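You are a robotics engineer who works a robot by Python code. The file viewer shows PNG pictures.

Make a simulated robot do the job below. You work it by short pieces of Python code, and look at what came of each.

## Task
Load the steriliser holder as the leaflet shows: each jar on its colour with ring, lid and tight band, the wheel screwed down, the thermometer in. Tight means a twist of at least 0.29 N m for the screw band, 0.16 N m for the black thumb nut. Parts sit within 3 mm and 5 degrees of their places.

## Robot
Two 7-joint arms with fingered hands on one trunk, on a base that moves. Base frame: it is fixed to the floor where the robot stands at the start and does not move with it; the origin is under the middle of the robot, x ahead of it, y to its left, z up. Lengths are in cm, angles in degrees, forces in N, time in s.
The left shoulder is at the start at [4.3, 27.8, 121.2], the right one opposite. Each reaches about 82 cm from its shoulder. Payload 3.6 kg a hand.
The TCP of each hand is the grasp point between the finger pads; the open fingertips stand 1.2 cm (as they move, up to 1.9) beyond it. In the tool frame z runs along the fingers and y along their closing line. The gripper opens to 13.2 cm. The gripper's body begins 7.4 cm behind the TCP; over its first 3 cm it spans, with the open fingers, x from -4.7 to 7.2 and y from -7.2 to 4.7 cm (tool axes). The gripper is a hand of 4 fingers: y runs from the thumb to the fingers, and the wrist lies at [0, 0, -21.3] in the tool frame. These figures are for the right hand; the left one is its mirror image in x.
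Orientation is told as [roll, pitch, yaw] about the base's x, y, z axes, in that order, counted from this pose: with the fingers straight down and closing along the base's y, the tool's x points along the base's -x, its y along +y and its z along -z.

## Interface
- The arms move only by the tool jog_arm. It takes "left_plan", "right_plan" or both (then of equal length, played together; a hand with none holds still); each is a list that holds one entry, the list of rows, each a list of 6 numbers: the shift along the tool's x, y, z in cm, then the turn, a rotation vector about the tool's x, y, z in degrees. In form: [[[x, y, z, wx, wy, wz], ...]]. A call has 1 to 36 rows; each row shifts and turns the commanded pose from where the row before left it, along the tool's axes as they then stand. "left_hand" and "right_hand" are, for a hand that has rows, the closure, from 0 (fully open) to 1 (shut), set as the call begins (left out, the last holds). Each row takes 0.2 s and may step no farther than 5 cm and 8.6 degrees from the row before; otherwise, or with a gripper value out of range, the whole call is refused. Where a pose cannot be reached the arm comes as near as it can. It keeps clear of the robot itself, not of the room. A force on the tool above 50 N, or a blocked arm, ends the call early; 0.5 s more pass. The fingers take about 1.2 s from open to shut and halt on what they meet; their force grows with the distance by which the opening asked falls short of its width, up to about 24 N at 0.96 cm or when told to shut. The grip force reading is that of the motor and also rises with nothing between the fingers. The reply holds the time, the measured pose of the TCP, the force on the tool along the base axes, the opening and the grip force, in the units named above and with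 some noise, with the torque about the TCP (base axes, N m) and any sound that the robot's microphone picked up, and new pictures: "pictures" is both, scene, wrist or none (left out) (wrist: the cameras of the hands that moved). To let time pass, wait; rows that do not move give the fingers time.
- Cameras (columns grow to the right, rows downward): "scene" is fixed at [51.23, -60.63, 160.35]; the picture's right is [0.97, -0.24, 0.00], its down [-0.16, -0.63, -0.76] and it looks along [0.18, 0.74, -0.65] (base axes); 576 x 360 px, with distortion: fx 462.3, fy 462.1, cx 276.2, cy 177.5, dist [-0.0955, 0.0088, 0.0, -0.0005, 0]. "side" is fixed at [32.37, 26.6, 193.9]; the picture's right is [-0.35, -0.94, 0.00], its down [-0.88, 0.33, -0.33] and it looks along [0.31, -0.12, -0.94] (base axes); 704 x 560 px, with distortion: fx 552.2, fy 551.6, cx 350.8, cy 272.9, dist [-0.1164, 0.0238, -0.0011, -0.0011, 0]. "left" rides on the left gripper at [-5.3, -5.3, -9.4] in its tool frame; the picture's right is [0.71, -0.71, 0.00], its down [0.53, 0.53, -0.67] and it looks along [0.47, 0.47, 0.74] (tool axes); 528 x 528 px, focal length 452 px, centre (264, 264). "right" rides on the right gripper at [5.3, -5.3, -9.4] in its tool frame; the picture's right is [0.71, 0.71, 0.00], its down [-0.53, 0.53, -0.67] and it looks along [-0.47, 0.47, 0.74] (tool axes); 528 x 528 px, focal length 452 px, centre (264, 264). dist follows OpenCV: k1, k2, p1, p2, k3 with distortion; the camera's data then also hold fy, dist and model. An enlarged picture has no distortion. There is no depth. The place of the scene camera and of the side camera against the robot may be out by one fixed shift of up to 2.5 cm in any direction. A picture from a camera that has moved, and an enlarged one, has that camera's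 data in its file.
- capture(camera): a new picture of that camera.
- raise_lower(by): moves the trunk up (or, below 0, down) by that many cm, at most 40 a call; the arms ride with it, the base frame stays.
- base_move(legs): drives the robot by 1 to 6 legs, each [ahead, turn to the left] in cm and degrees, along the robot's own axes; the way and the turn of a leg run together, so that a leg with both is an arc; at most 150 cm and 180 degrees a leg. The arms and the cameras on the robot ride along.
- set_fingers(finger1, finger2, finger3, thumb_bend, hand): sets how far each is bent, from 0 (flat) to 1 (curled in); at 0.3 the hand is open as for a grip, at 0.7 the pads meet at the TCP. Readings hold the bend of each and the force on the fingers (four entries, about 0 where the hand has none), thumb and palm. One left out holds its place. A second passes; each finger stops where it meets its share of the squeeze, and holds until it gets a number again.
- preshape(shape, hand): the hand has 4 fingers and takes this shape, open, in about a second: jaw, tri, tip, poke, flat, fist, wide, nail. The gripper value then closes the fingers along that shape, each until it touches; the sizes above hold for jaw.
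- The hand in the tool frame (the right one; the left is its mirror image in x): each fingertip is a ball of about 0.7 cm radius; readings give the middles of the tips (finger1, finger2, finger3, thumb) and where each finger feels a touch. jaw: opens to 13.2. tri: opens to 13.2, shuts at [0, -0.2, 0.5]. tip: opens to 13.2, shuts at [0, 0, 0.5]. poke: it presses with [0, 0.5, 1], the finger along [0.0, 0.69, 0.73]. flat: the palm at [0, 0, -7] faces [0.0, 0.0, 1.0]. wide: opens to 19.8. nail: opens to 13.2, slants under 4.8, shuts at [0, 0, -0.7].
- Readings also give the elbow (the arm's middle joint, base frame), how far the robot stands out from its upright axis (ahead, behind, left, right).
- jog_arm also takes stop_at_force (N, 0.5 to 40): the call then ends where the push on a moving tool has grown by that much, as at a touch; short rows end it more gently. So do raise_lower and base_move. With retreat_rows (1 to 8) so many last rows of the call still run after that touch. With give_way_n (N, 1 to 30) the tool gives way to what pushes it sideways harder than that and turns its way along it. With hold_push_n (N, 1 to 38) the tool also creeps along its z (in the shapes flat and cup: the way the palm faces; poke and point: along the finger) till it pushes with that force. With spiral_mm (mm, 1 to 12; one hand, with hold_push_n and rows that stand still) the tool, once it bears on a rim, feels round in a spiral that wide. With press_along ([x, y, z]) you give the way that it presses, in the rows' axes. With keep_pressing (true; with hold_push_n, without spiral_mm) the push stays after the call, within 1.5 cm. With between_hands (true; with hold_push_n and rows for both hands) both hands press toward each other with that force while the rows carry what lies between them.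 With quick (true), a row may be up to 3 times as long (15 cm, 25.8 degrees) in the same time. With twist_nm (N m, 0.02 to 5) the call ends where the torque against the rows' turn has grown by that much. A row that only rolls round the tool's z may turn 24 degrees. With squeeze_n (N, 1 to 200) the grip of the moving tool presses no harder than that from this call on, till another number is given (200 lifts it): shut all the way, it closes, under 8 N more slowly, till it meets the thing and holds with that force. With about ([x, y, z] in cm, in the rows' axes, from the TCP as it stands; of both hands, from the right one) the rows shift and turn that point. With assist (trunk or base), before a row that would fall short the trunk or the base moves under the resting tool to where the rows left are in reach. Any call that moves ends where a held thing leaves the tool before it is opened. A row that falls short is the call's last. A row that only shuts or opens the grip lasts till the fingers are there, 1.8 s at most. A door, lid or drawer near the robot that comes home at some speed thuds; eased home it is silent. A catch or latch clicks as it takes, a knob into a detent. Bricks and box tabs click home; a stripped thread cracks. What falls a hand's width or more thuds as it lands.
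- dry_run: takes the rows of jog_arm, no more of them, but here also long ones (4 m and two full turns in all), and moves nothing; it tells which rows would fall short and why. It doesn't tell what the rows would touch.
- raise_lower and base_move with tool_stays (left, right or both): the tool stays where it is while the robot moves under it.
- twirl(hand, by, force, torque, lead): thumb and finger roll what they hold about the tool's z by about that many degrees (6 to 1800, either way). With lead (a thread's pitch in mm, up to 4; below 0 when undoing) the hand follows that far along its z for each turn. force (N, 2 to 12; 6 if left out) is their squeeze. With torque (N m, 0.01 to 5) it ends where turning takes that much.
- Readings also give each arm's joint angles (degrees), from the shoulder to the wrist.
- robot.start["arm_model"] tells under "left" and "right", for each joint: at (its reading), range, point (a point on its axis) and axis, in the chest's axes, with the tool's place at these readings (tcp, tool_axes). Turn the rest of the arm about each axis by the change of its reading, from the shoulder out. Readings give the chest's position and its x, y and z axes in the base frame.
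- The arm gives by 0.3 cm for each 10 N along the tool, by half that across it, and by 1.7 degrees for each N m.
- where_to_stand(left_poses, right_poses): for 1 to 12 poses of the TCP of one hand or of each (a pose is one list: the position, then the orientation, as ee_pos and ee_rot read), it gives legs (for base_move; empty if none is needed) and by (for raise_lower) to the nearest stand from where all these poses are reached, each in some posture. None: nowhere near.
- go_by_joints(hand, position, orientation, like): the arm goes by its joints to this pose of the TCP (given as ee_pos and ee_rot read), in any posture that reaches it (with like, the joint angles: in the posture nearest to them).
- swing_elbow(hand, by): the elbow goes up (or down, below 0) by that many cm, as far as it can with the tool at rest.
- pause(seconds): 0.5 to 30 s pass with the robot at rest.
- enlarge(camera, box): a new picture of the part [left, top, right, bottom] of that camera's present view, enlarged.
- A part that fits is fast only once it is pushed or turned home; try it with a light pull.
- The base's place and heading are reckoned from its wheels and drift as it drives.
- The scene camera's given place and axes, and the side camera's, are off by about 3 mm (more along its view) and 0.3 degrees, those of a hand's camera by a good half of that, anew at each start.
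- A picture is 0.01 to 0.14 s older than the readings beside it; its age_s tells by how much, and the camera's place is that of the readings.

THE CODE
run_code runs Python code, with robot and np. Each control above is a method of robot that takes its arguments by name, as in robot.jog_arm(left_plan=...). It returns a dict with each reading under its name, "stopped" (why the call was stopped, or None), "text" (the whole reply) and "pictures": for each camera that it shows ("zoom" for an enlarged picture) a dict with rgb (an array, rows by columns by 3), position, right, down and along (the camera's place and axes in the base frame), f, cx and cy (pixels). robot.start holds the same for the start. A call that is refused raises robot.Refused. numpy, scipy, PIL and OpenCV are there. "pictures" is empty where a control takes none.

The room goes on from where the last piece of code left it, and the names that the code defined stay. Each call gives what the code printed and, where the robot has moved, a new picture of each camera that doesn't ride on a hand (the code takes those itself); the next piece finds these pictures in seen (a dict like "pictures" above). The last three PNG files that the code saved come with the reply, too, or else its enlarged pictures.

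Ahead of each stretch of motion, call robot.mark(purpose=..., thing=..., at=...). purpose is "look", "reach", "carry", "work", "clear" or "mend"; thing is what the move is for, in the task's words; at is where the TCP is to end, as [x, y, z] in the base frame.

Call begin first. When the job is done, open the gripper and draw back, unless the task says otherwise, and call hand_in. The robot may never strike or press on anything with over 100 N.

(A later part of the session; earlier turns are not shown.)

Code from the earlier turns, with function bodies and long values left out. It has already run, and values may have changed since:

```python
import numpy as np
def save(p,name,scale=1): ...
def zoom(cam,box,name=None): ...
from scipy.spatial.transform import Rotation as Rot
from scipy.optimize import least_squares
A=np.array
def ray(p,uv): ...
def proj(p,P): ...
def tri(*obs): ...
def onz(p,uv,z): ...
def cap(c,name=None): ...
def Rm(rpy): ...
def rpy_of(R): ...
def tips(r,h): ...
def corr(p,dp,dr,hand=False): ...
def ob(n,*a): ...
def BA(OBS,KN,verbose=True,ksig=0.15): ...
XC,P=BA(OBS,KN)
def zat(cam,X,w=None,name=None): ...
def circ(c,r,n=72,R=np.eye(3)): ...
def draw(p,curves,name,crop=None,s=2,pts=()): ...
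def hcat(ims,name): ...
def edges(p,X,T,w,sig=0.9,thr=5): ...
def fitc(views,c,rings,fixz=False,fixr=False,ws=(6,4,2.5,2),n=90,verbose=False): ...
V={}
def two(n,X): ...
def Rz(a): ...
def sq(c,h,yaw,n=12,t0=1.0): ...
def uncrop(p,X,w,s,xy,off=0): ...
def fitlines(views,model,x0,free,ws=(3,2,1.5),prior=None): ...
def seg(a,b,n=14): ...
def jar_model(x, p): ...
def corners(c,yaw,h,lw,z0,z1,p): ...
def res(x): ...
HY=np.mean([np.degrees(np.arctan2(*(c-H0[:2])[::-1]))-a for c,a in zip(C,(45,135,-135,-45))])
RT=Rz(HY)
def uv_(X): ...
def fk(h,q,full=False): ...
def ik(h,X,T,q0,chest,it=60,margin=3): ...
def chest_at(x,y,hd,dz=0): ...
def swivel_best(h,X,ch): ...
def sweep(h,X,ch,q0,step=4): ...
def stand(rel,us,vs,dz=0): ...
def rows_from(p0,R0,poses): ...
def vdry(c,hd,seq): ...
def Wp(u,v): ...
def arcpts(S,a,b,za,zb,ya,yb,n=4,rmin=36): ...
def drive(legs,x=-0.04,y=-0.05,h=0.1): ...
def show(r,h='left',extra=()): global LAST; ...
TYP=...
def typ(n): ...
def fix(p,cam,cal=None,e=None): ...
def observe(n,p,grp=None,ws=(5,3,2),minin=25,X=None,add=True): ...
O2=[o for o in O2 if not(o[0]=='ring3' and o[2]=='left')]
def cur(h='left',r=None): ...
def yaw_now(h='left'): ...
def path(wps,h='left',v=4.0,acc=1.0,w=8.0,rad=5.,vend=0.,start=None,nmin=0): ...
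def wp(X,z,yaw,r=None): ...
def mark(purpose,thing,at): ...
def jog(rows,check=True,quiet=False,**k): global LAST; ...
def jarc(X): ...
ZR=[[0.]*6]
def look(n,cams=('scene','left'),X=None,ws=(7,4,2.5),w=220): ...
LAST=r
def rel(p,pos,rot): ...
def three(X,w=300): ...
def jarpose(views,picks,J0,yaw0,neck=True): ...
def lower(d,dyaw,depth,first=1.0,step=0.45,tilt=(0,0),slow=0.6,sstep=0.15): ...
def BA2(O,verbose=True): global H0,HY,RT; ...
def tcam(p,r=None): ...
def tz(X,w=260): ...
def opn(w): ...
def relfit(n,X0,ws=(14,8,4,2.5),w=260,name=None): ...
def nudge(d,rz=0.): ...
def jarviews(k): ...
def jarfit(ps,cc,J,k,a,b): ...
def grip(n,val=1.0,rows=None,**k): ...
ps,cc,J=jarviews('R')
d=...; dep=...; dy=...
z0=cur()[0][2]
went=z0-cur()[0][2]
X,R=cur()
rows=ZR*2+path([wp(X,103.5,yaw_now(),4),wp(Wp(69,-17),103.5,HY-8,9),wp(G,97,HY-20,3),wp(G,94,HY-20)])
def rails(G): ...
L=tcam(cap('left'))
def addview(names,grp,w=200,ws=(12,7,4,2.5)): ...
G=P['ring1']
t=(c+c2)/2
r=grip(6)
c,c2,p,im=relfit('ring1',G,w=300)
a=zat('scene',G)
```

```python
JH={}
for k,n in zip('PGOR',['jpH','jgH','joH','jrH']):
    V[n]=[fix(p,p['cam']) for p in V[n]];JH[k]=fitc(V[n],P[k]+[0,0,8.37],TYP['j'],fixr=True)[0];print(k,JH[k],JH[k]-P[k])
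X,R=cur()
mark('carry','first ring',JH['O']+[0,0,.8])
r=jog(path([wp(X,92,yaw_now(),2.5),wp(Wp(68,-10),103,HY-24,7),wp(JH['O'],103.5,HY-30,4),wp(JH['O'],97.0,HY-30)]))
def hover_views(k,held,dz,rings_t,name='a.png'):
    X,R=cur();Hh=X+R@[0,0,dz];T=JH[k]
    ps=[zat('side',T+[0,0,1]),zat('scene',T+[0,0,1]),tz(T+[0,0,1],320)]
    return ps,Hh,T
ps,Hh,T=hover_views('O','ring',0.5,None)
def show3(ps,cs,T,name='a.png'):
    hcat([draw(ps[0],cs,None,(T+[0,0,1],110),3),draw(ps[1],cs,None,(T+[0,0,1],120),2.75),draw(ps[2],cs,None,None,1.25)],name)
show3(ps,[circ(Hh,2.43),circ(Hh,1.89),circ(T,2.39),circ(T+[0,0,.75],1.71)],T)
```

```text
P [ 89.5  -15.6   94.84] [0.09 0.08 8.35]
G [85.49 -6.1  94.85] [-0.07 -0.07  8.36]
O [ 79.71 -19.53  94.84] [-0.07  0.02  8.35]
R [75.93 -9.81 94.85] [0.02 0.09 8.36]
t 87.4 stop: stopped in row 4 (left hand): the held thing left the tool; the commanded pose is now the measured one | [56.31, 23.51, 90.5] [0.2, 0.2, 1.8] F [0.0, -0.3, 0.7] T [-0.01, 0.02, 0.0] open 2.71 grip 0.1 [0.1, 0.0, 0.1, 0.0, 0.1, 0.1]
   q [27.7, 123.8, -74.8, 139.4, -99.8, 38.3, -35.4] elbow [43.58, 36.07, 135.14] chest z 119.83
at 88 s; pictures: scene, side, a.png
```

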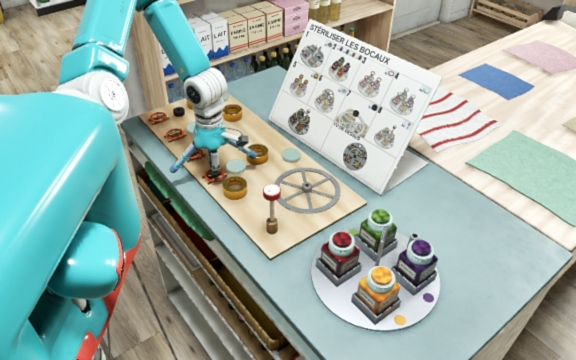

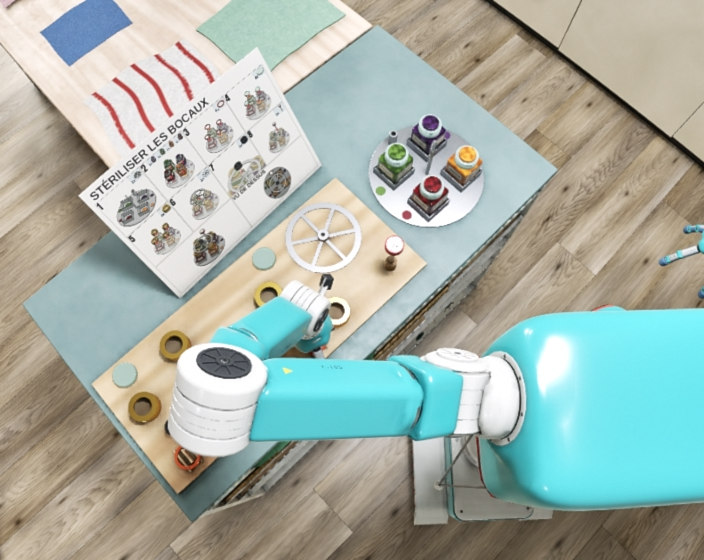

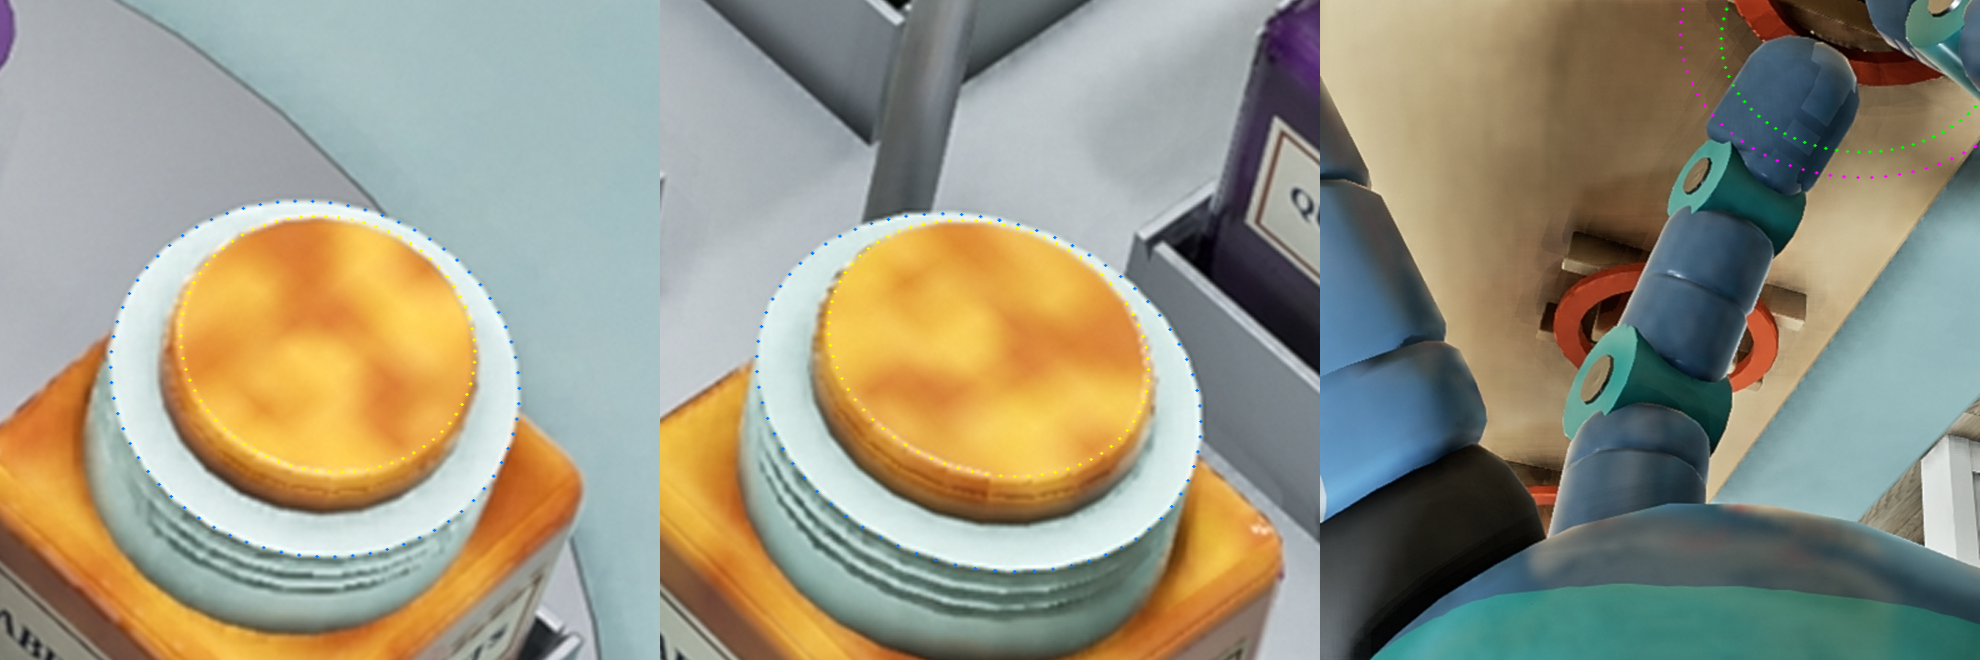

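```python
print(LAST['text'])
c,c2,p,im=relfit('ring1',G,w=300)
a=zat('scene',G);hcat([im,draw(a,[circ(G,2.43)],None,(G,130),3,pts=tips(LAST,'left'))],'a.png');print(G)
```

```text
clock: 87.4
left_ee_pos: [56.31, 23.51, 90.5]
left_ee_rot: [0.2, 0.2, 1.8]
left_contact_force: [0.0, -0.3, 0.7]
left_wrist_torque: [-0.01, 0.02, 0.0]
left_opening: 2.71
left_finger_force: 0.1
left_shape: tip
left_bend: [0.07, 0.62, 0.06, 0.61]
left_finger forces: [0.1, 0.0, 0.1, 0.0, 0.1, 0.1]
left_fingertips: [[-9.53, -0.02, -0.87], [0.01, 2.04, 0.4], [9.53, -0.03, -0.83], [-0.04, -2.15, 0.47]]
left_joint angles: [27.7, 123.8, -74.8, 139.4, -99.8, 38.3, -35.4]
left_elbow: [43.58, 36.07, 135.14]
right_ee_pos: [42.21, -58.31, 88.0]
right_ee_rot: [0.0, 0.1, -20.5]
right_contact_force: [0.2, -0.1, -0.3]
right_wrist_torque: [0.0, -0.04, -0.01]
right_opening: 13.2
right_finger_force: 0.2
right_shape: jaw
right_bend: [0.3, 0.3, 0.3, 0.3]
right_finger forces: [0.0, 0.0, 0.0, 0.1, 0.1, 0.0]
right_fingertips: [[7.23, -0.02, 0.57], [0.02, 7.26, 0.49], [-7.16, 0.01, 0.49], [0.0, -7.33, 0.45]]
right_joint angles: [45.3, 77.4, -63.0, 128.2, 73.0, -76.8, -28.3]
right_elbow: [19.39, -74.46, 116.87]
left joints allow a turn about the tool's z of: [130.0, -210.0]
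trunk travel left (down, up): [-47.5, 20.1]
robot x, y, heading: [23.0, -15.9, -20.5]
stands out: [40.9, 26.0, 62.7, 62.8]
chest position: [23.18, -16.02, 119.83]
chest axes: [[0.9365, -0.3504, -0.0153], [0.3505, 0.9366, 0.0], [0.0143, -0.0054, 0.9999]]
stopped in row 4 (left hand): the held thing left the tool; the commanded pose is now the measured one
   ring1 in tool: z given [-0.08  0.33  2.58] (13, 0.94)  z free [-0.03  0.41  2.78] (13, 0.96)  world [56.37 23.85 87.92]
[56.27 23.73 87.92]
at 88 s; pictures: a.png
```

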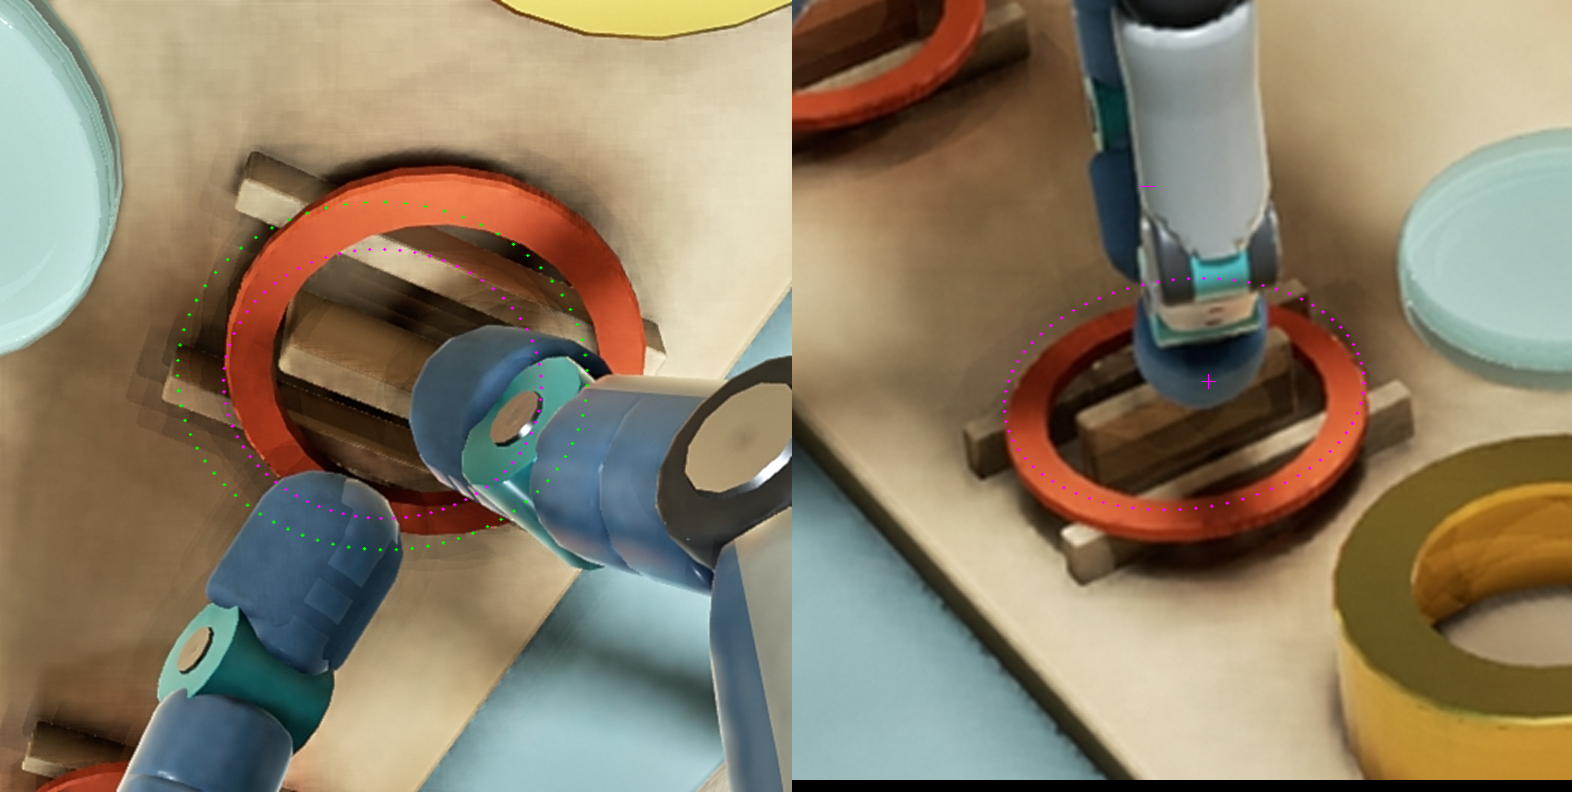

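```python
p=tz(G,300);c,_,q=fitc([p,zat('scene',G)],G+RT@[-0.1,-0.45,0],TYP['ring'],fixz=True,fixr=True,ws=(14,8,4,2.5));print(c,q)
ch,_,q=fitc([p],c,TYP['ring'],fixz=True,fixr=True,ws=(8,4,2.5));print(ch,q)
G1=c.copy()
mark('mend','first ring',[*ch[:2],ch[2]+0.3])
X,R=cur();rows=ZR*2+path([wp(ch,ch[2]+1.6,HY-20,0.5),wp(ch,ch[2]+0.32,HY-20)],v=0.6,acc=0.3)
r=jog(rows,left_hand=0.54);print(r['left_fingertips'])
c,c2,p,im=relfit('ring1',G1,w=300)
a=zat('scene',G1);hcat([im,draw(a,[circ(G1,2.43)],None,(G1,130),3,pts=tips(r,'left'))],'a.png')
```

```text
[56.16 23.22 87.92] (68, 0.93)
[56.16 23.21 87.92] (40, 0.76)
t 90.8 stop: None | [56.13, 23.34, 88.28] [0.0, -0.2, 1.7] F [0.3, 1.2, -0.8] T [-0.02, 0.01, 0.02] open 6.04 grip 0.0 [0.0, 0.1, 0.0, 0.0, 0.0, 0.1]
   q [26.1, 119.8, -76.0, 138.6, -107.2, 37.4, -29.4] elbow [45.0, 36.58, 133.16] chest z 119.82
[[-9.58, 0.06, -0.88], [0.0, 3.74, 0.51], [9.48, -0.03, -0.8], [0.03, -3.7, 0.51]]
   ring1 in tool: z given [-0.01  0.01  0.36] (57, 0.6)  z free [-0.05 -0.01  0.3 ] (75, 0.45)  world [56.14 23.36 87.92]
at 91 s; pictures: scene, side, a.png
```

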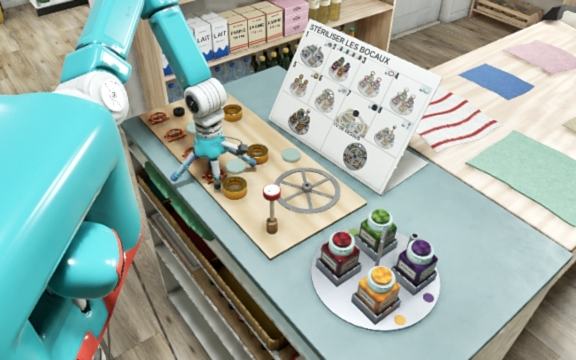

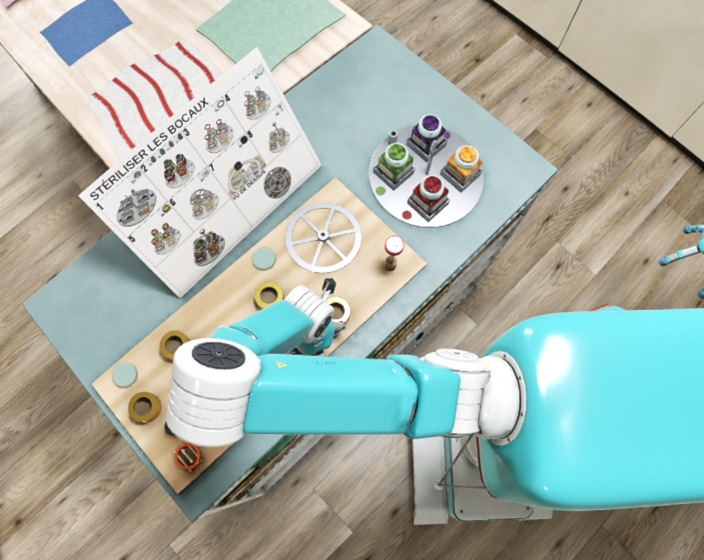

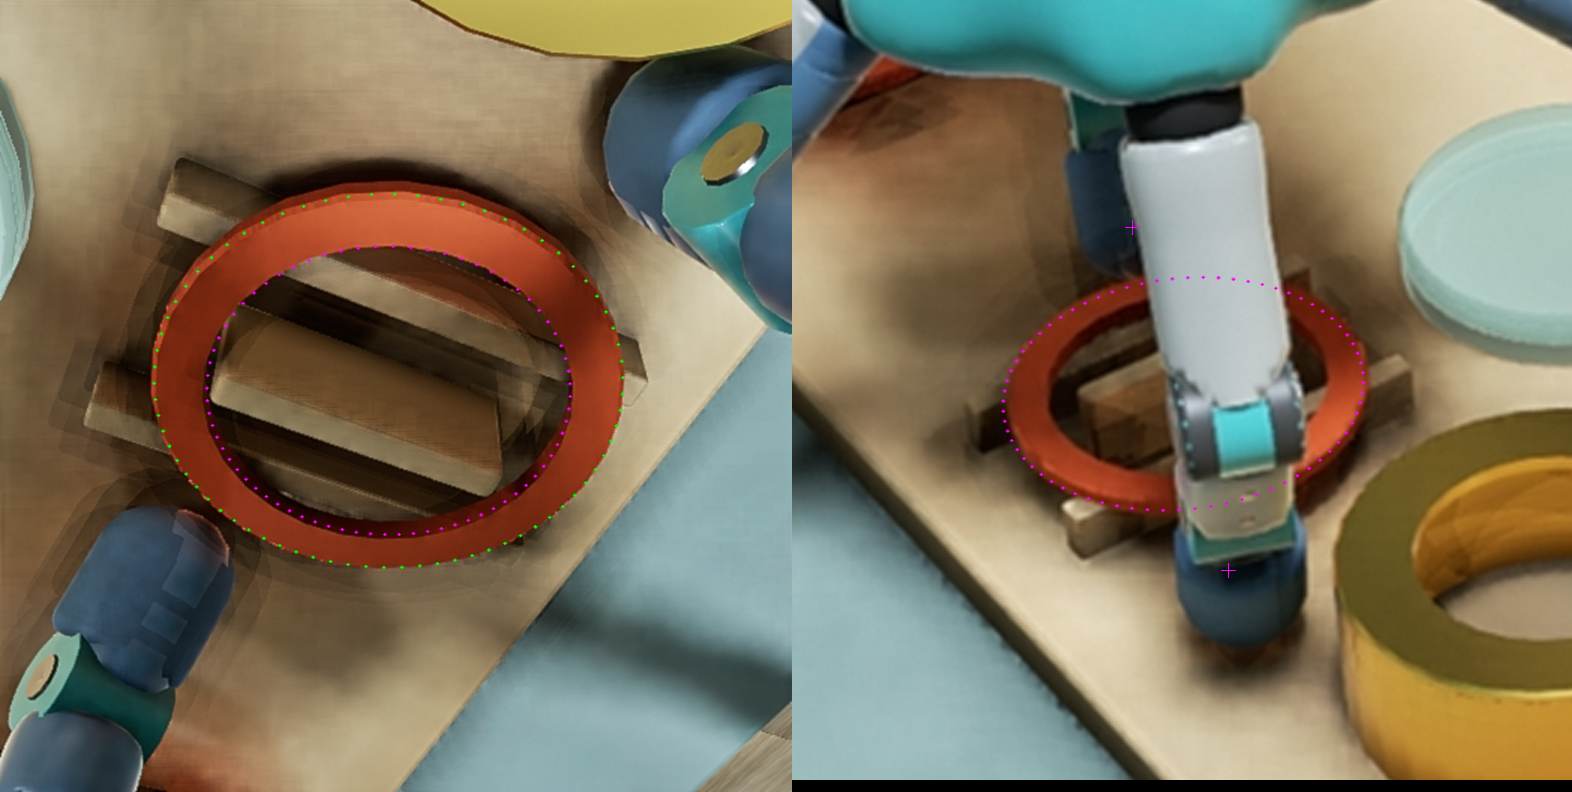

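```python
r=grip(5)
c,c2,p,im0=relfit('ring1',G1,w=300)
r=jog([[0,0,-0.1,0,0,0],[0,0,-0.2,0,0,0],[0,0,-0.3,0,0,0],[0,0,-0.3,0,0,0]],check=False);print(r['left_fingertips'])
X,R=cur()
c,c2,p,im=relfit('ring1',X+R@[0,0,.33],w=300)
a=zat('scene',G1);hcat([im0,im],'a.png');draw(a,[circ(c,2.43)],'b.png',(G1,130),3,pts=tips(r,'left'))
```

```text
t 92.5 stop: None | [56.14, 23.36, 88.29] [0.0, -0.2, 1.7] F [-0.3, 0.1, 0.1] T [0.0, 0.0, 0.05] open 4.35 grip 4.5 [0.1, 5.0, 0.0, 0.0, 5.0, 0.0]
   q [26.1, 119.8, -76.0, 138.6, -107.2, 37.4, -29.4] elbow [45.0, 36.58, 133.16] chest z 119.82
   left_mean force [0.13, 0.11, -0.1]
   left_touch [None, [-0.01, 2.51, 0.53], None, [-0.03, -2.32, 0.52]]
   right_mean force [0.15, -0.15, 0.06]
   tips [[-8.68, 0.03, -0.16], [0.01, 2.92, 0.49], [8.67, 0.0, -0.18], [0.0, -2.73, 0.6]] centre [-0.    0.09]
   ring1 in tool: z given [0.02 0.08 0.37] (53, 0.55)  z free [-0.05  0.05  0.27] (74, 0.37)  world [56.12 23.44 87.92]
t 93.7 stop: None | [56.14, 23.28, 89.22] [0.0, -0.2, 1.7] F [0.7, 0.1, 0.0] T [0.04, 0.02, -0.01] open 4.35 grip 4.5 [0.0, 5.1, 0.1, 0.0, 5.1, 0.1]
   q [26.5, 121.4, -75.4, 139.2, -104.9, 37.5, -31.1] elbow [44.6, 36.27, 133.77] chest z 119.82
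   left_touch [None, [0.0, 2.48, 0.48], None, [-0.01, -2.31, 0.55]]
[[-7.98, -0.01, 0.15], [0.01, 2.92, 0.49], [7.98, 0.02, 0.23], [0.0, -2.73, 0.6]]
   ring1 in tool: z given [-0.01  0.08  0.33] (63, 0.49)  z free [-0.05  0.06  0.28] (76, 0.44)  world [56.15 23.36 88.89]
at 94 s; pictures: scene, side, a.png, b.png
```

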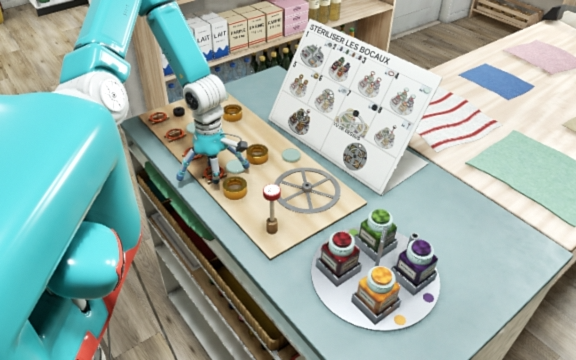

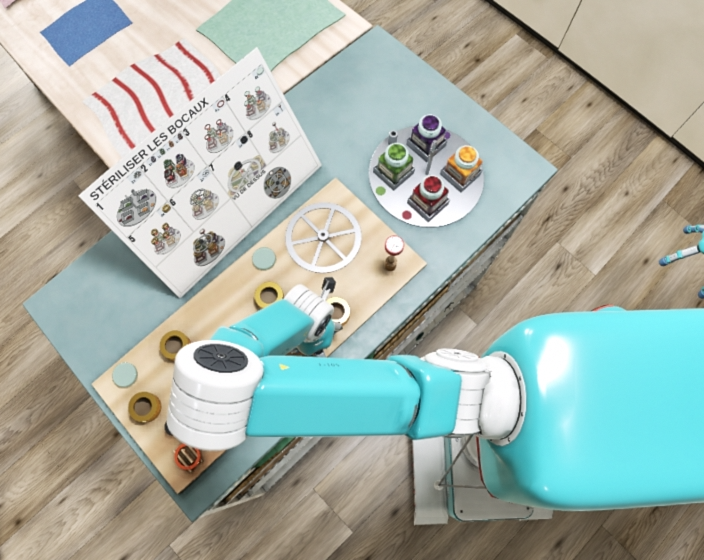

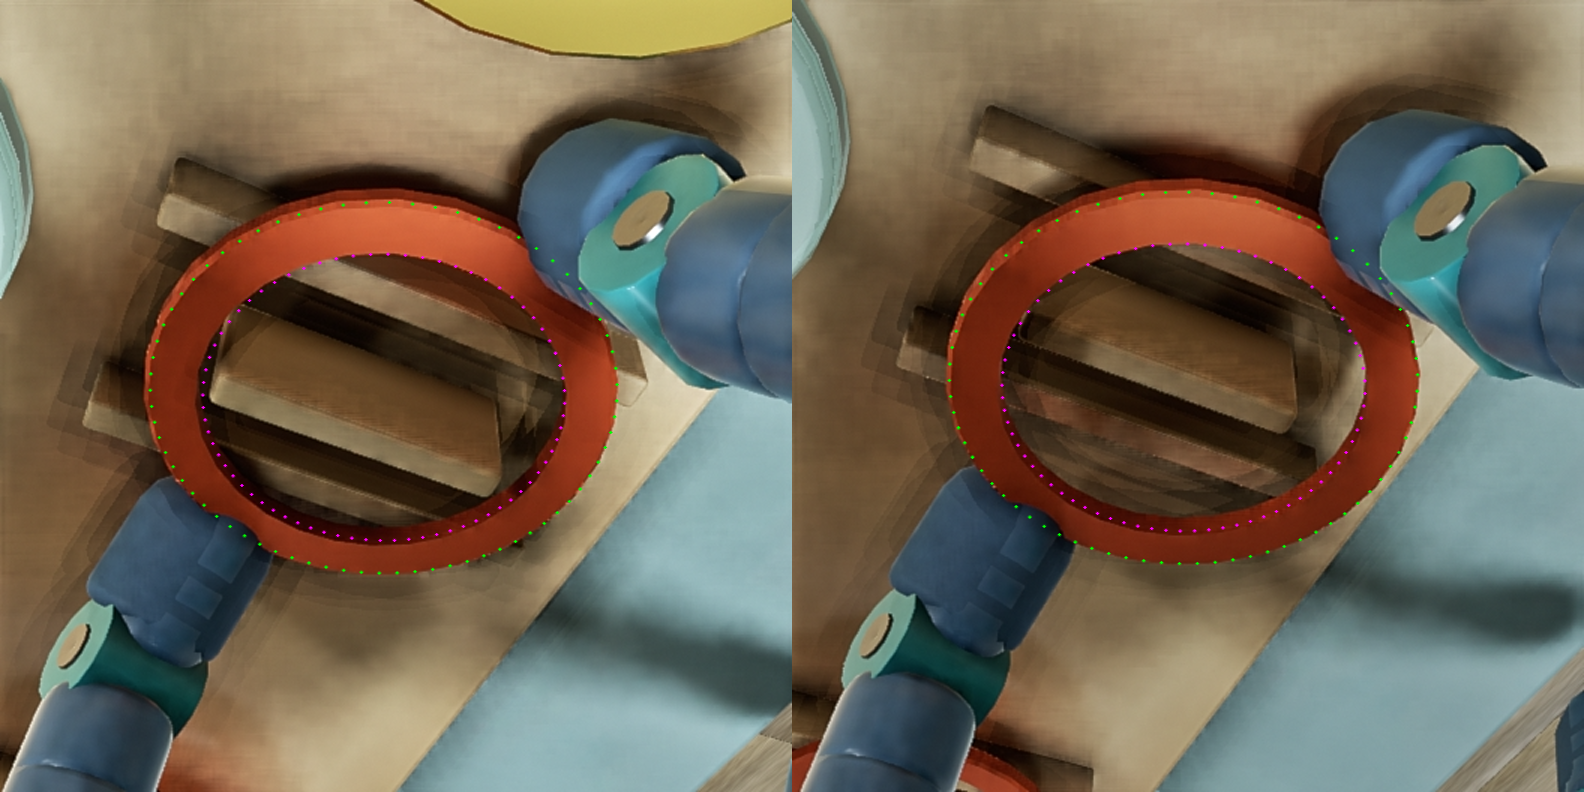

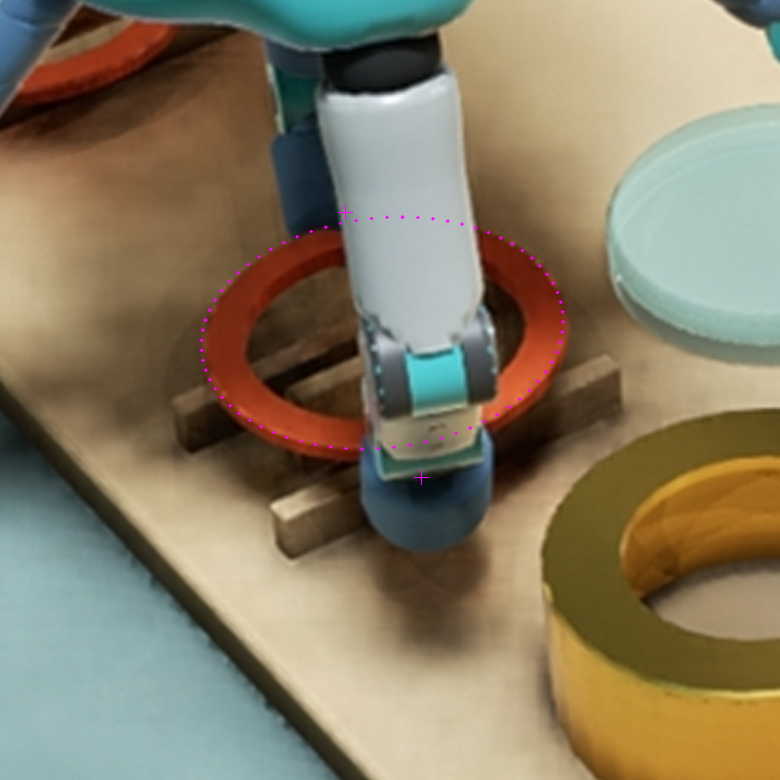

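```python
for i in range(3):
    r=robot.pause(seconds=0.8);LAST=r;print(r['clock'],r['left_fingertips'],r['left_finger forces'],r['left_opening'],r['left_bend'])
X,R=cur()
c,c2,p,im=relfit('ring1',X+R@[0,0,.33],w=300,name='a.png')
```

```text
94.5 [[-7.98, -0.01, 0.15], [0.01, 2.92, 0.49], [7.98, 0.02, 0.23], [0.0, -2.73, 0.6]] [0.1, 5.1, 0.0, 0.1, 5.2, 0.0] 4.35 [0.24, 0.56, 0.23, 0.58]
95.3 [[-7.98, -0.01, 0.15], [0.01, 2.92, 0.49], [7.98, 0.02, 0.23], [0.0, -2.73, 0.6]] [0.0, 5.0, 0.1, 0.1, 5.2, 0.0] 4.35 [0.24, 0.56, 0.23, 0.58]
96.1 [[-7.98, -0.01, 0.15], [0.01, 2.92, 0.49], [7.98, 0.02, 0.23], [0.0, -2.73, 0.6]] [0.0, 5.1, 0.0, 0.0, 5.2, 0.0] 4.35 [0.24, 0.56, 0.23, 0.58]
   ring1 in tool: z given [-0.01  0.08  0.33] (64, 0.5)  z free [-0.05  0.06  0.28] (78, 0.47)  world [56.14 23.35 88.92]
at 96 s; pictures: scene, side, a.png
```

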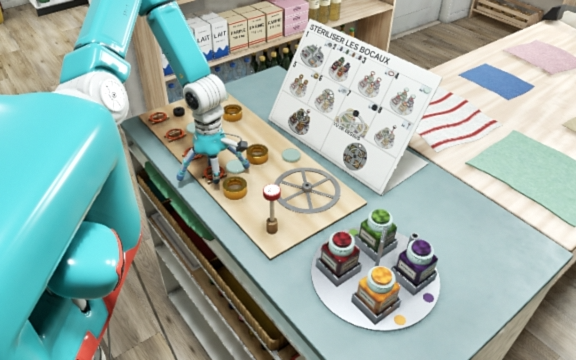

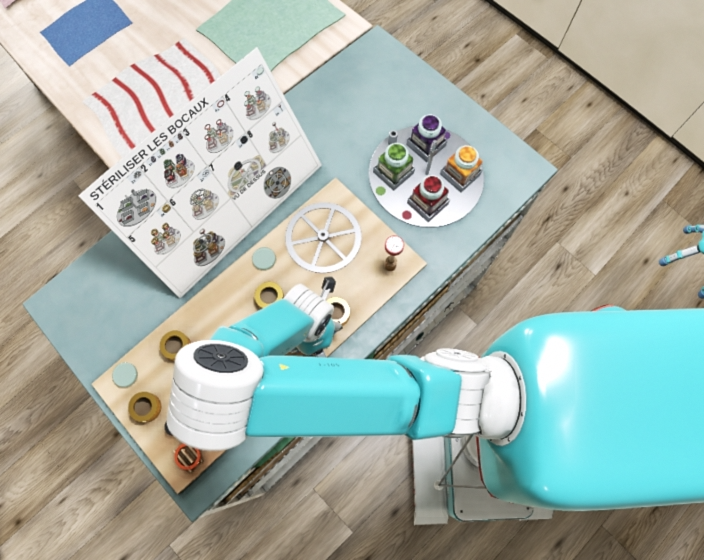

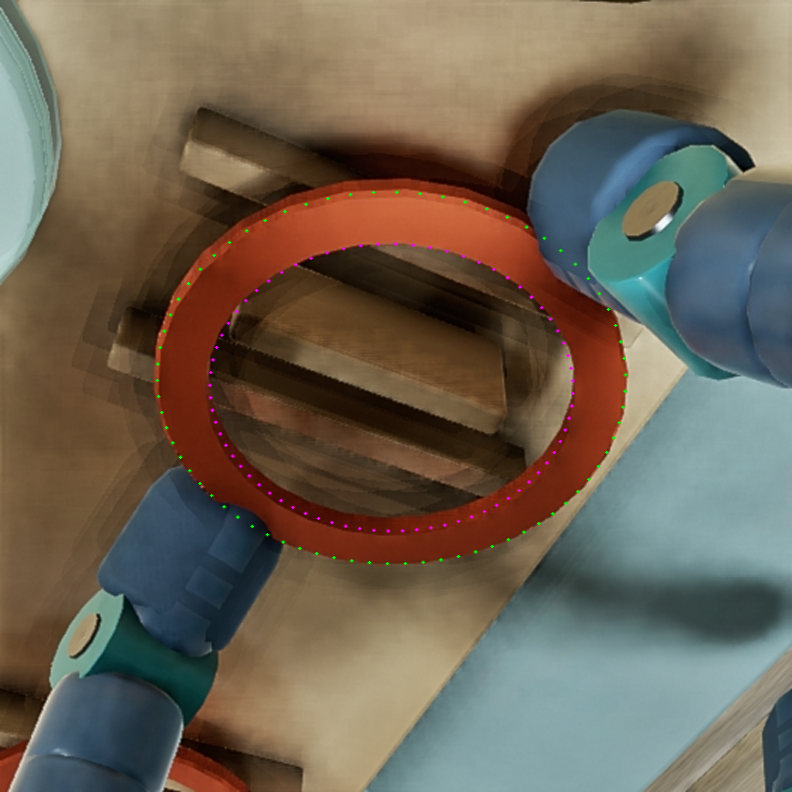

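```python
X,R=cur()
mark('carry','first ring',JH['O']+[0,0,.55])
r=jog(path([wp(X,92,yaw_now(),2.5),wp(Wp(69,-11),103,HY-24,7),wp(JH['O'],103.5,HY-30,4),wp(JH['O'],96.8,HY-30)],v=3.2,acc=0.55))
assert r['stopped'] is None
ps,Hh,T=hover_views('O','ring',0.3,None)
show3(ps,[circ(Hh,2.43),circ(Hh,1.89),circ(T,2.39),circ(T+[0,0,.75],1.71)],T)
```

```text
t 101.7 stop: None | [79.75, -19.32, 96.66] [-0.3, 0.1, -8.0] F [-0.5, 0.3, 0.6] T [-0.04, 0.01, 0.02] open 4.32 grip 5.0 [0.0, 5.0, 0.0, 0.1, 5.0, 0.0]
   q [75.5, 36.5, -62.7, 74.2, -99.3, 93.1, -26.8] elbow [67.65, 7.04, 116.75] chest z 119.74
   left_touch [None, [-0.01, 2.47, 0.58], None, [-0.1, -2.3, 0.52]]
at 102 s; pictures: scene, side, a.png
```

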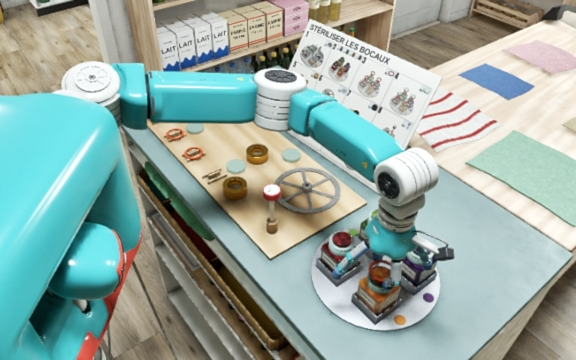

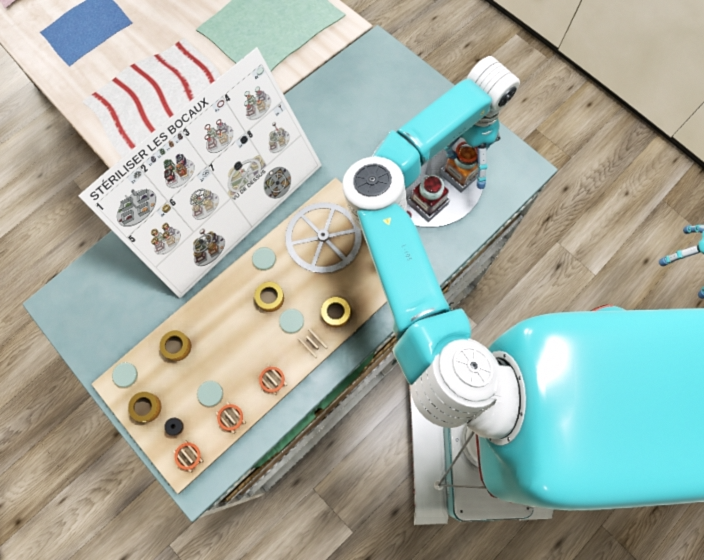

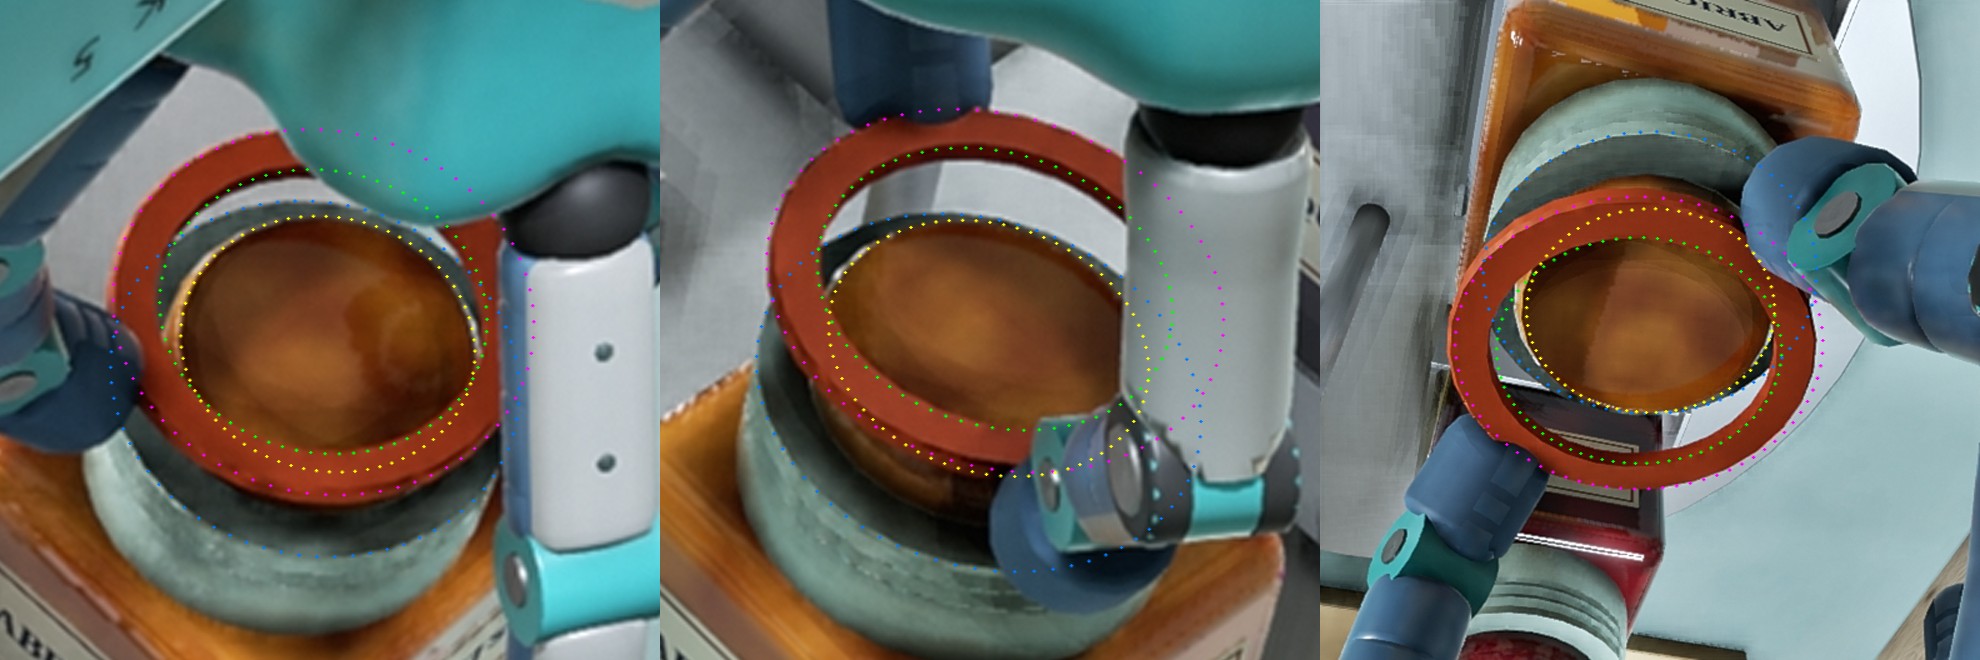

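```python
RING4=[(0,1.89,'near'),(0,2.43,'far'),(-0.22,2.43,'near'),(-0.22,1.89,'far')]
def fitt(views,c,rings,ws=(8,5,3,2),n=120,tilt=True,t0=(0,0)):
    """circle fit with tilt; returns centre, tilt (deg about x,y), quality"""
    a=np.linspace(0,2*np.pi,n,endpoint=False);U=np.stack([np.cos(a),np.sin(a),0*a],1);U2=U@Rz(0.5).T
    x=np.r_[c,t0]
    def pts(x,g,u): return x[:3]+(g[1]*u+[0,0,g[0]])@Rot.from_rotvec(np.radians([x[3],x[4],0])).as_matrix().T
    for w in ws:
        D=[]
        for p in views:
            for g in rings:
                e,nn,ok=edges(p,pts(x,g,U),pts(x,g,U2),w)
                if len(g)>2 and g[2]:
                    d=(A(p['position'])-x[:3])[:2];d/=np.linalg.norm(d);dd=U[:,:2]@d
                    ok&=(dd<0.0) if g[2]=='far' else (dd>0.0)
                if ok.any(): D.append((p,g,U[ok],e[ok],nn[ok]))
        def res(y): return np.r_[np.concatenate([((proj(p,pts(y,g,u))-e)*nn).sum(1) for p,g,u,e,nn in D]),(y[3:]-t0)*(0.3 if tilt else 30)]
        x=least_squares(res,x,loss='cauchy',f_scale=0.7).x
    r=res(x)[:-2];return x[:3],x[3:],(int((abs(r)<1).sum()),round(float(np.median(abs(r))),2))
def align(ps,Hh,T,rings,trings=None,name='a.png',use=(0,1)):
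    c,t,q=fitt([ps[i] for i in use],Hh,rings);print('held (fixed cams)',c,'tilt',t,q,'-> corr',T-c)
    # hand camera alone: both circles at their known heights
    h,_,q1=fitc(ps[2:],c,rings,fixz=True,fixr=True,ws=(12,7,4,2.5));g,_,q2=fitc(ps[2:],T,trings or TYP['j'],fixz=True,fixr=True,ws=(12,7,4,2.5))
    print('hand cam corr',g-h,q1,q2)
    Rt=Rot.from_rotvec(np.radians([*t,0])).as_matrix()
    cs=[circ(c+[0,0,k[0]],k[1],R=Rt) for k in rings[:2]]
    hcat([draw(ps[0],cs,None,(T+[0,0,1],110),3),draw(ps[1],cs,None,(T+[0,0,1],120),2.75),draw(ps[2],[circ(h+[0,0,k[0]],k[1]) for k in rings[:2]]+[circ(g+[0,0,k[0]],k[1]) for k in (trings or TYP['j'])[:2]],None,None,1.25)],name)
    return T-c,g-h,t
d1,d2,t=align(ps,Hh,T,RING4)
```

```text
held (fixed cams) [ 79.79 -19.3   96.35] tilt [-0.31  0.46] (316, 0.28) -> corr [-0.08 -0.23 -1.51]
hand cam corr [-0.09 -0.21 -1.51] (138, 0.48) (95, 0.54)
at 102 s; pictures: a.png
```

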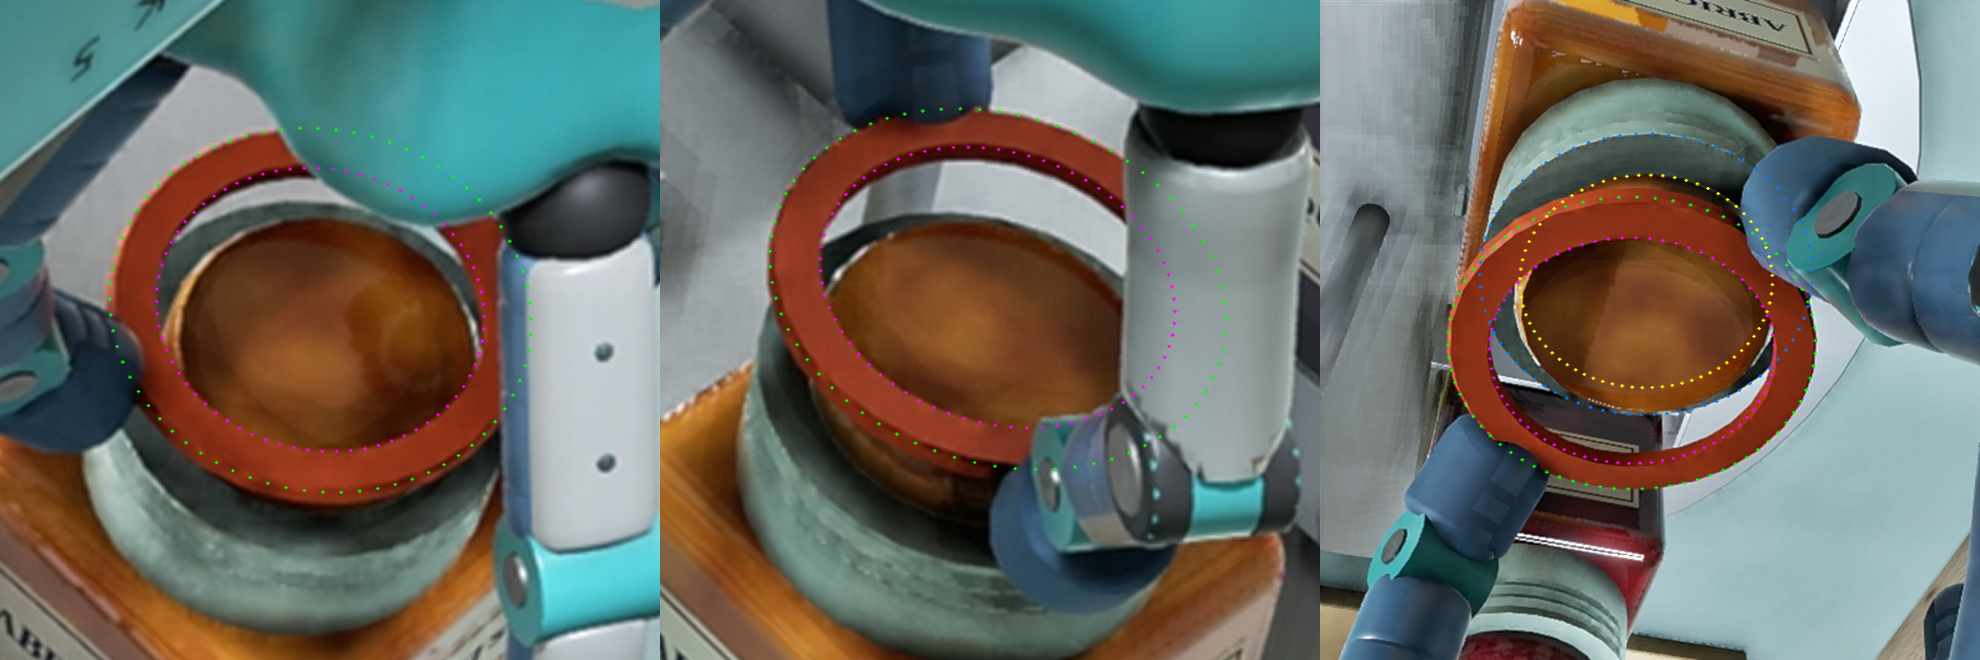

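```python
d=(d1+d2)/2
def lower2(d,depth,first=0.25,step=0.2,tilt=(0,0),dyaw=0):
    X,R=cur();R1=Rot.from_rotvec(np.radians([tilt[0],tilt[1],dyaw])).as_matrix()@R
    poses=[(X+[d[0]*.7,d[1]*.7,-first*.4],R1),(X+[d[0],d[1],-first],R1)];n=int(np.ceil((depth-first)/step))
    poses+=[(X+[d[0],d[1],-z],R1) for z in np.linspace(first,depth,n+1)[1:]]
    return rows_from(X,R,poses)
r=jog(lower2(d,1.27),stop_at_force=3)
ps,Hh,T=hover_views('O','ring',0.3,None)
d1,d2,t=align(ps,T+[0,0,.25],T,RING4)
```

```text
t 103.6 stop: None | [79.85, -19.76, 95.5] [-0.3, 0.0, -8.0] F [0.8, 0.5, 1.0] T [0.03, -0.01, 0.01] open 4.32 grip 5.3 [0.1, 5.1, 0.0, 0.0, 4.9, 0.1]
   q [74.7, 35.7, -63.4, 73.5, -100.1, 91.9, -27.1] elbow [67.58, 6.81, 116.71] chest z 119.74
   left_touch [None, [0.01, 2.56, 0.54], None, [0.01, -2.16, 0.55]]
held (fixed cams) [ 79.76 -19.56  95.18] tilt [-1.87 -1.62] (189, 0.52) -> corr [-0.05  0.04 -0.34]
hand cam corr [-0.16  0.06 -0.34] (103, 0.53) (50, 1.1)
at 104 s; pictures: scene, side, a.png
```

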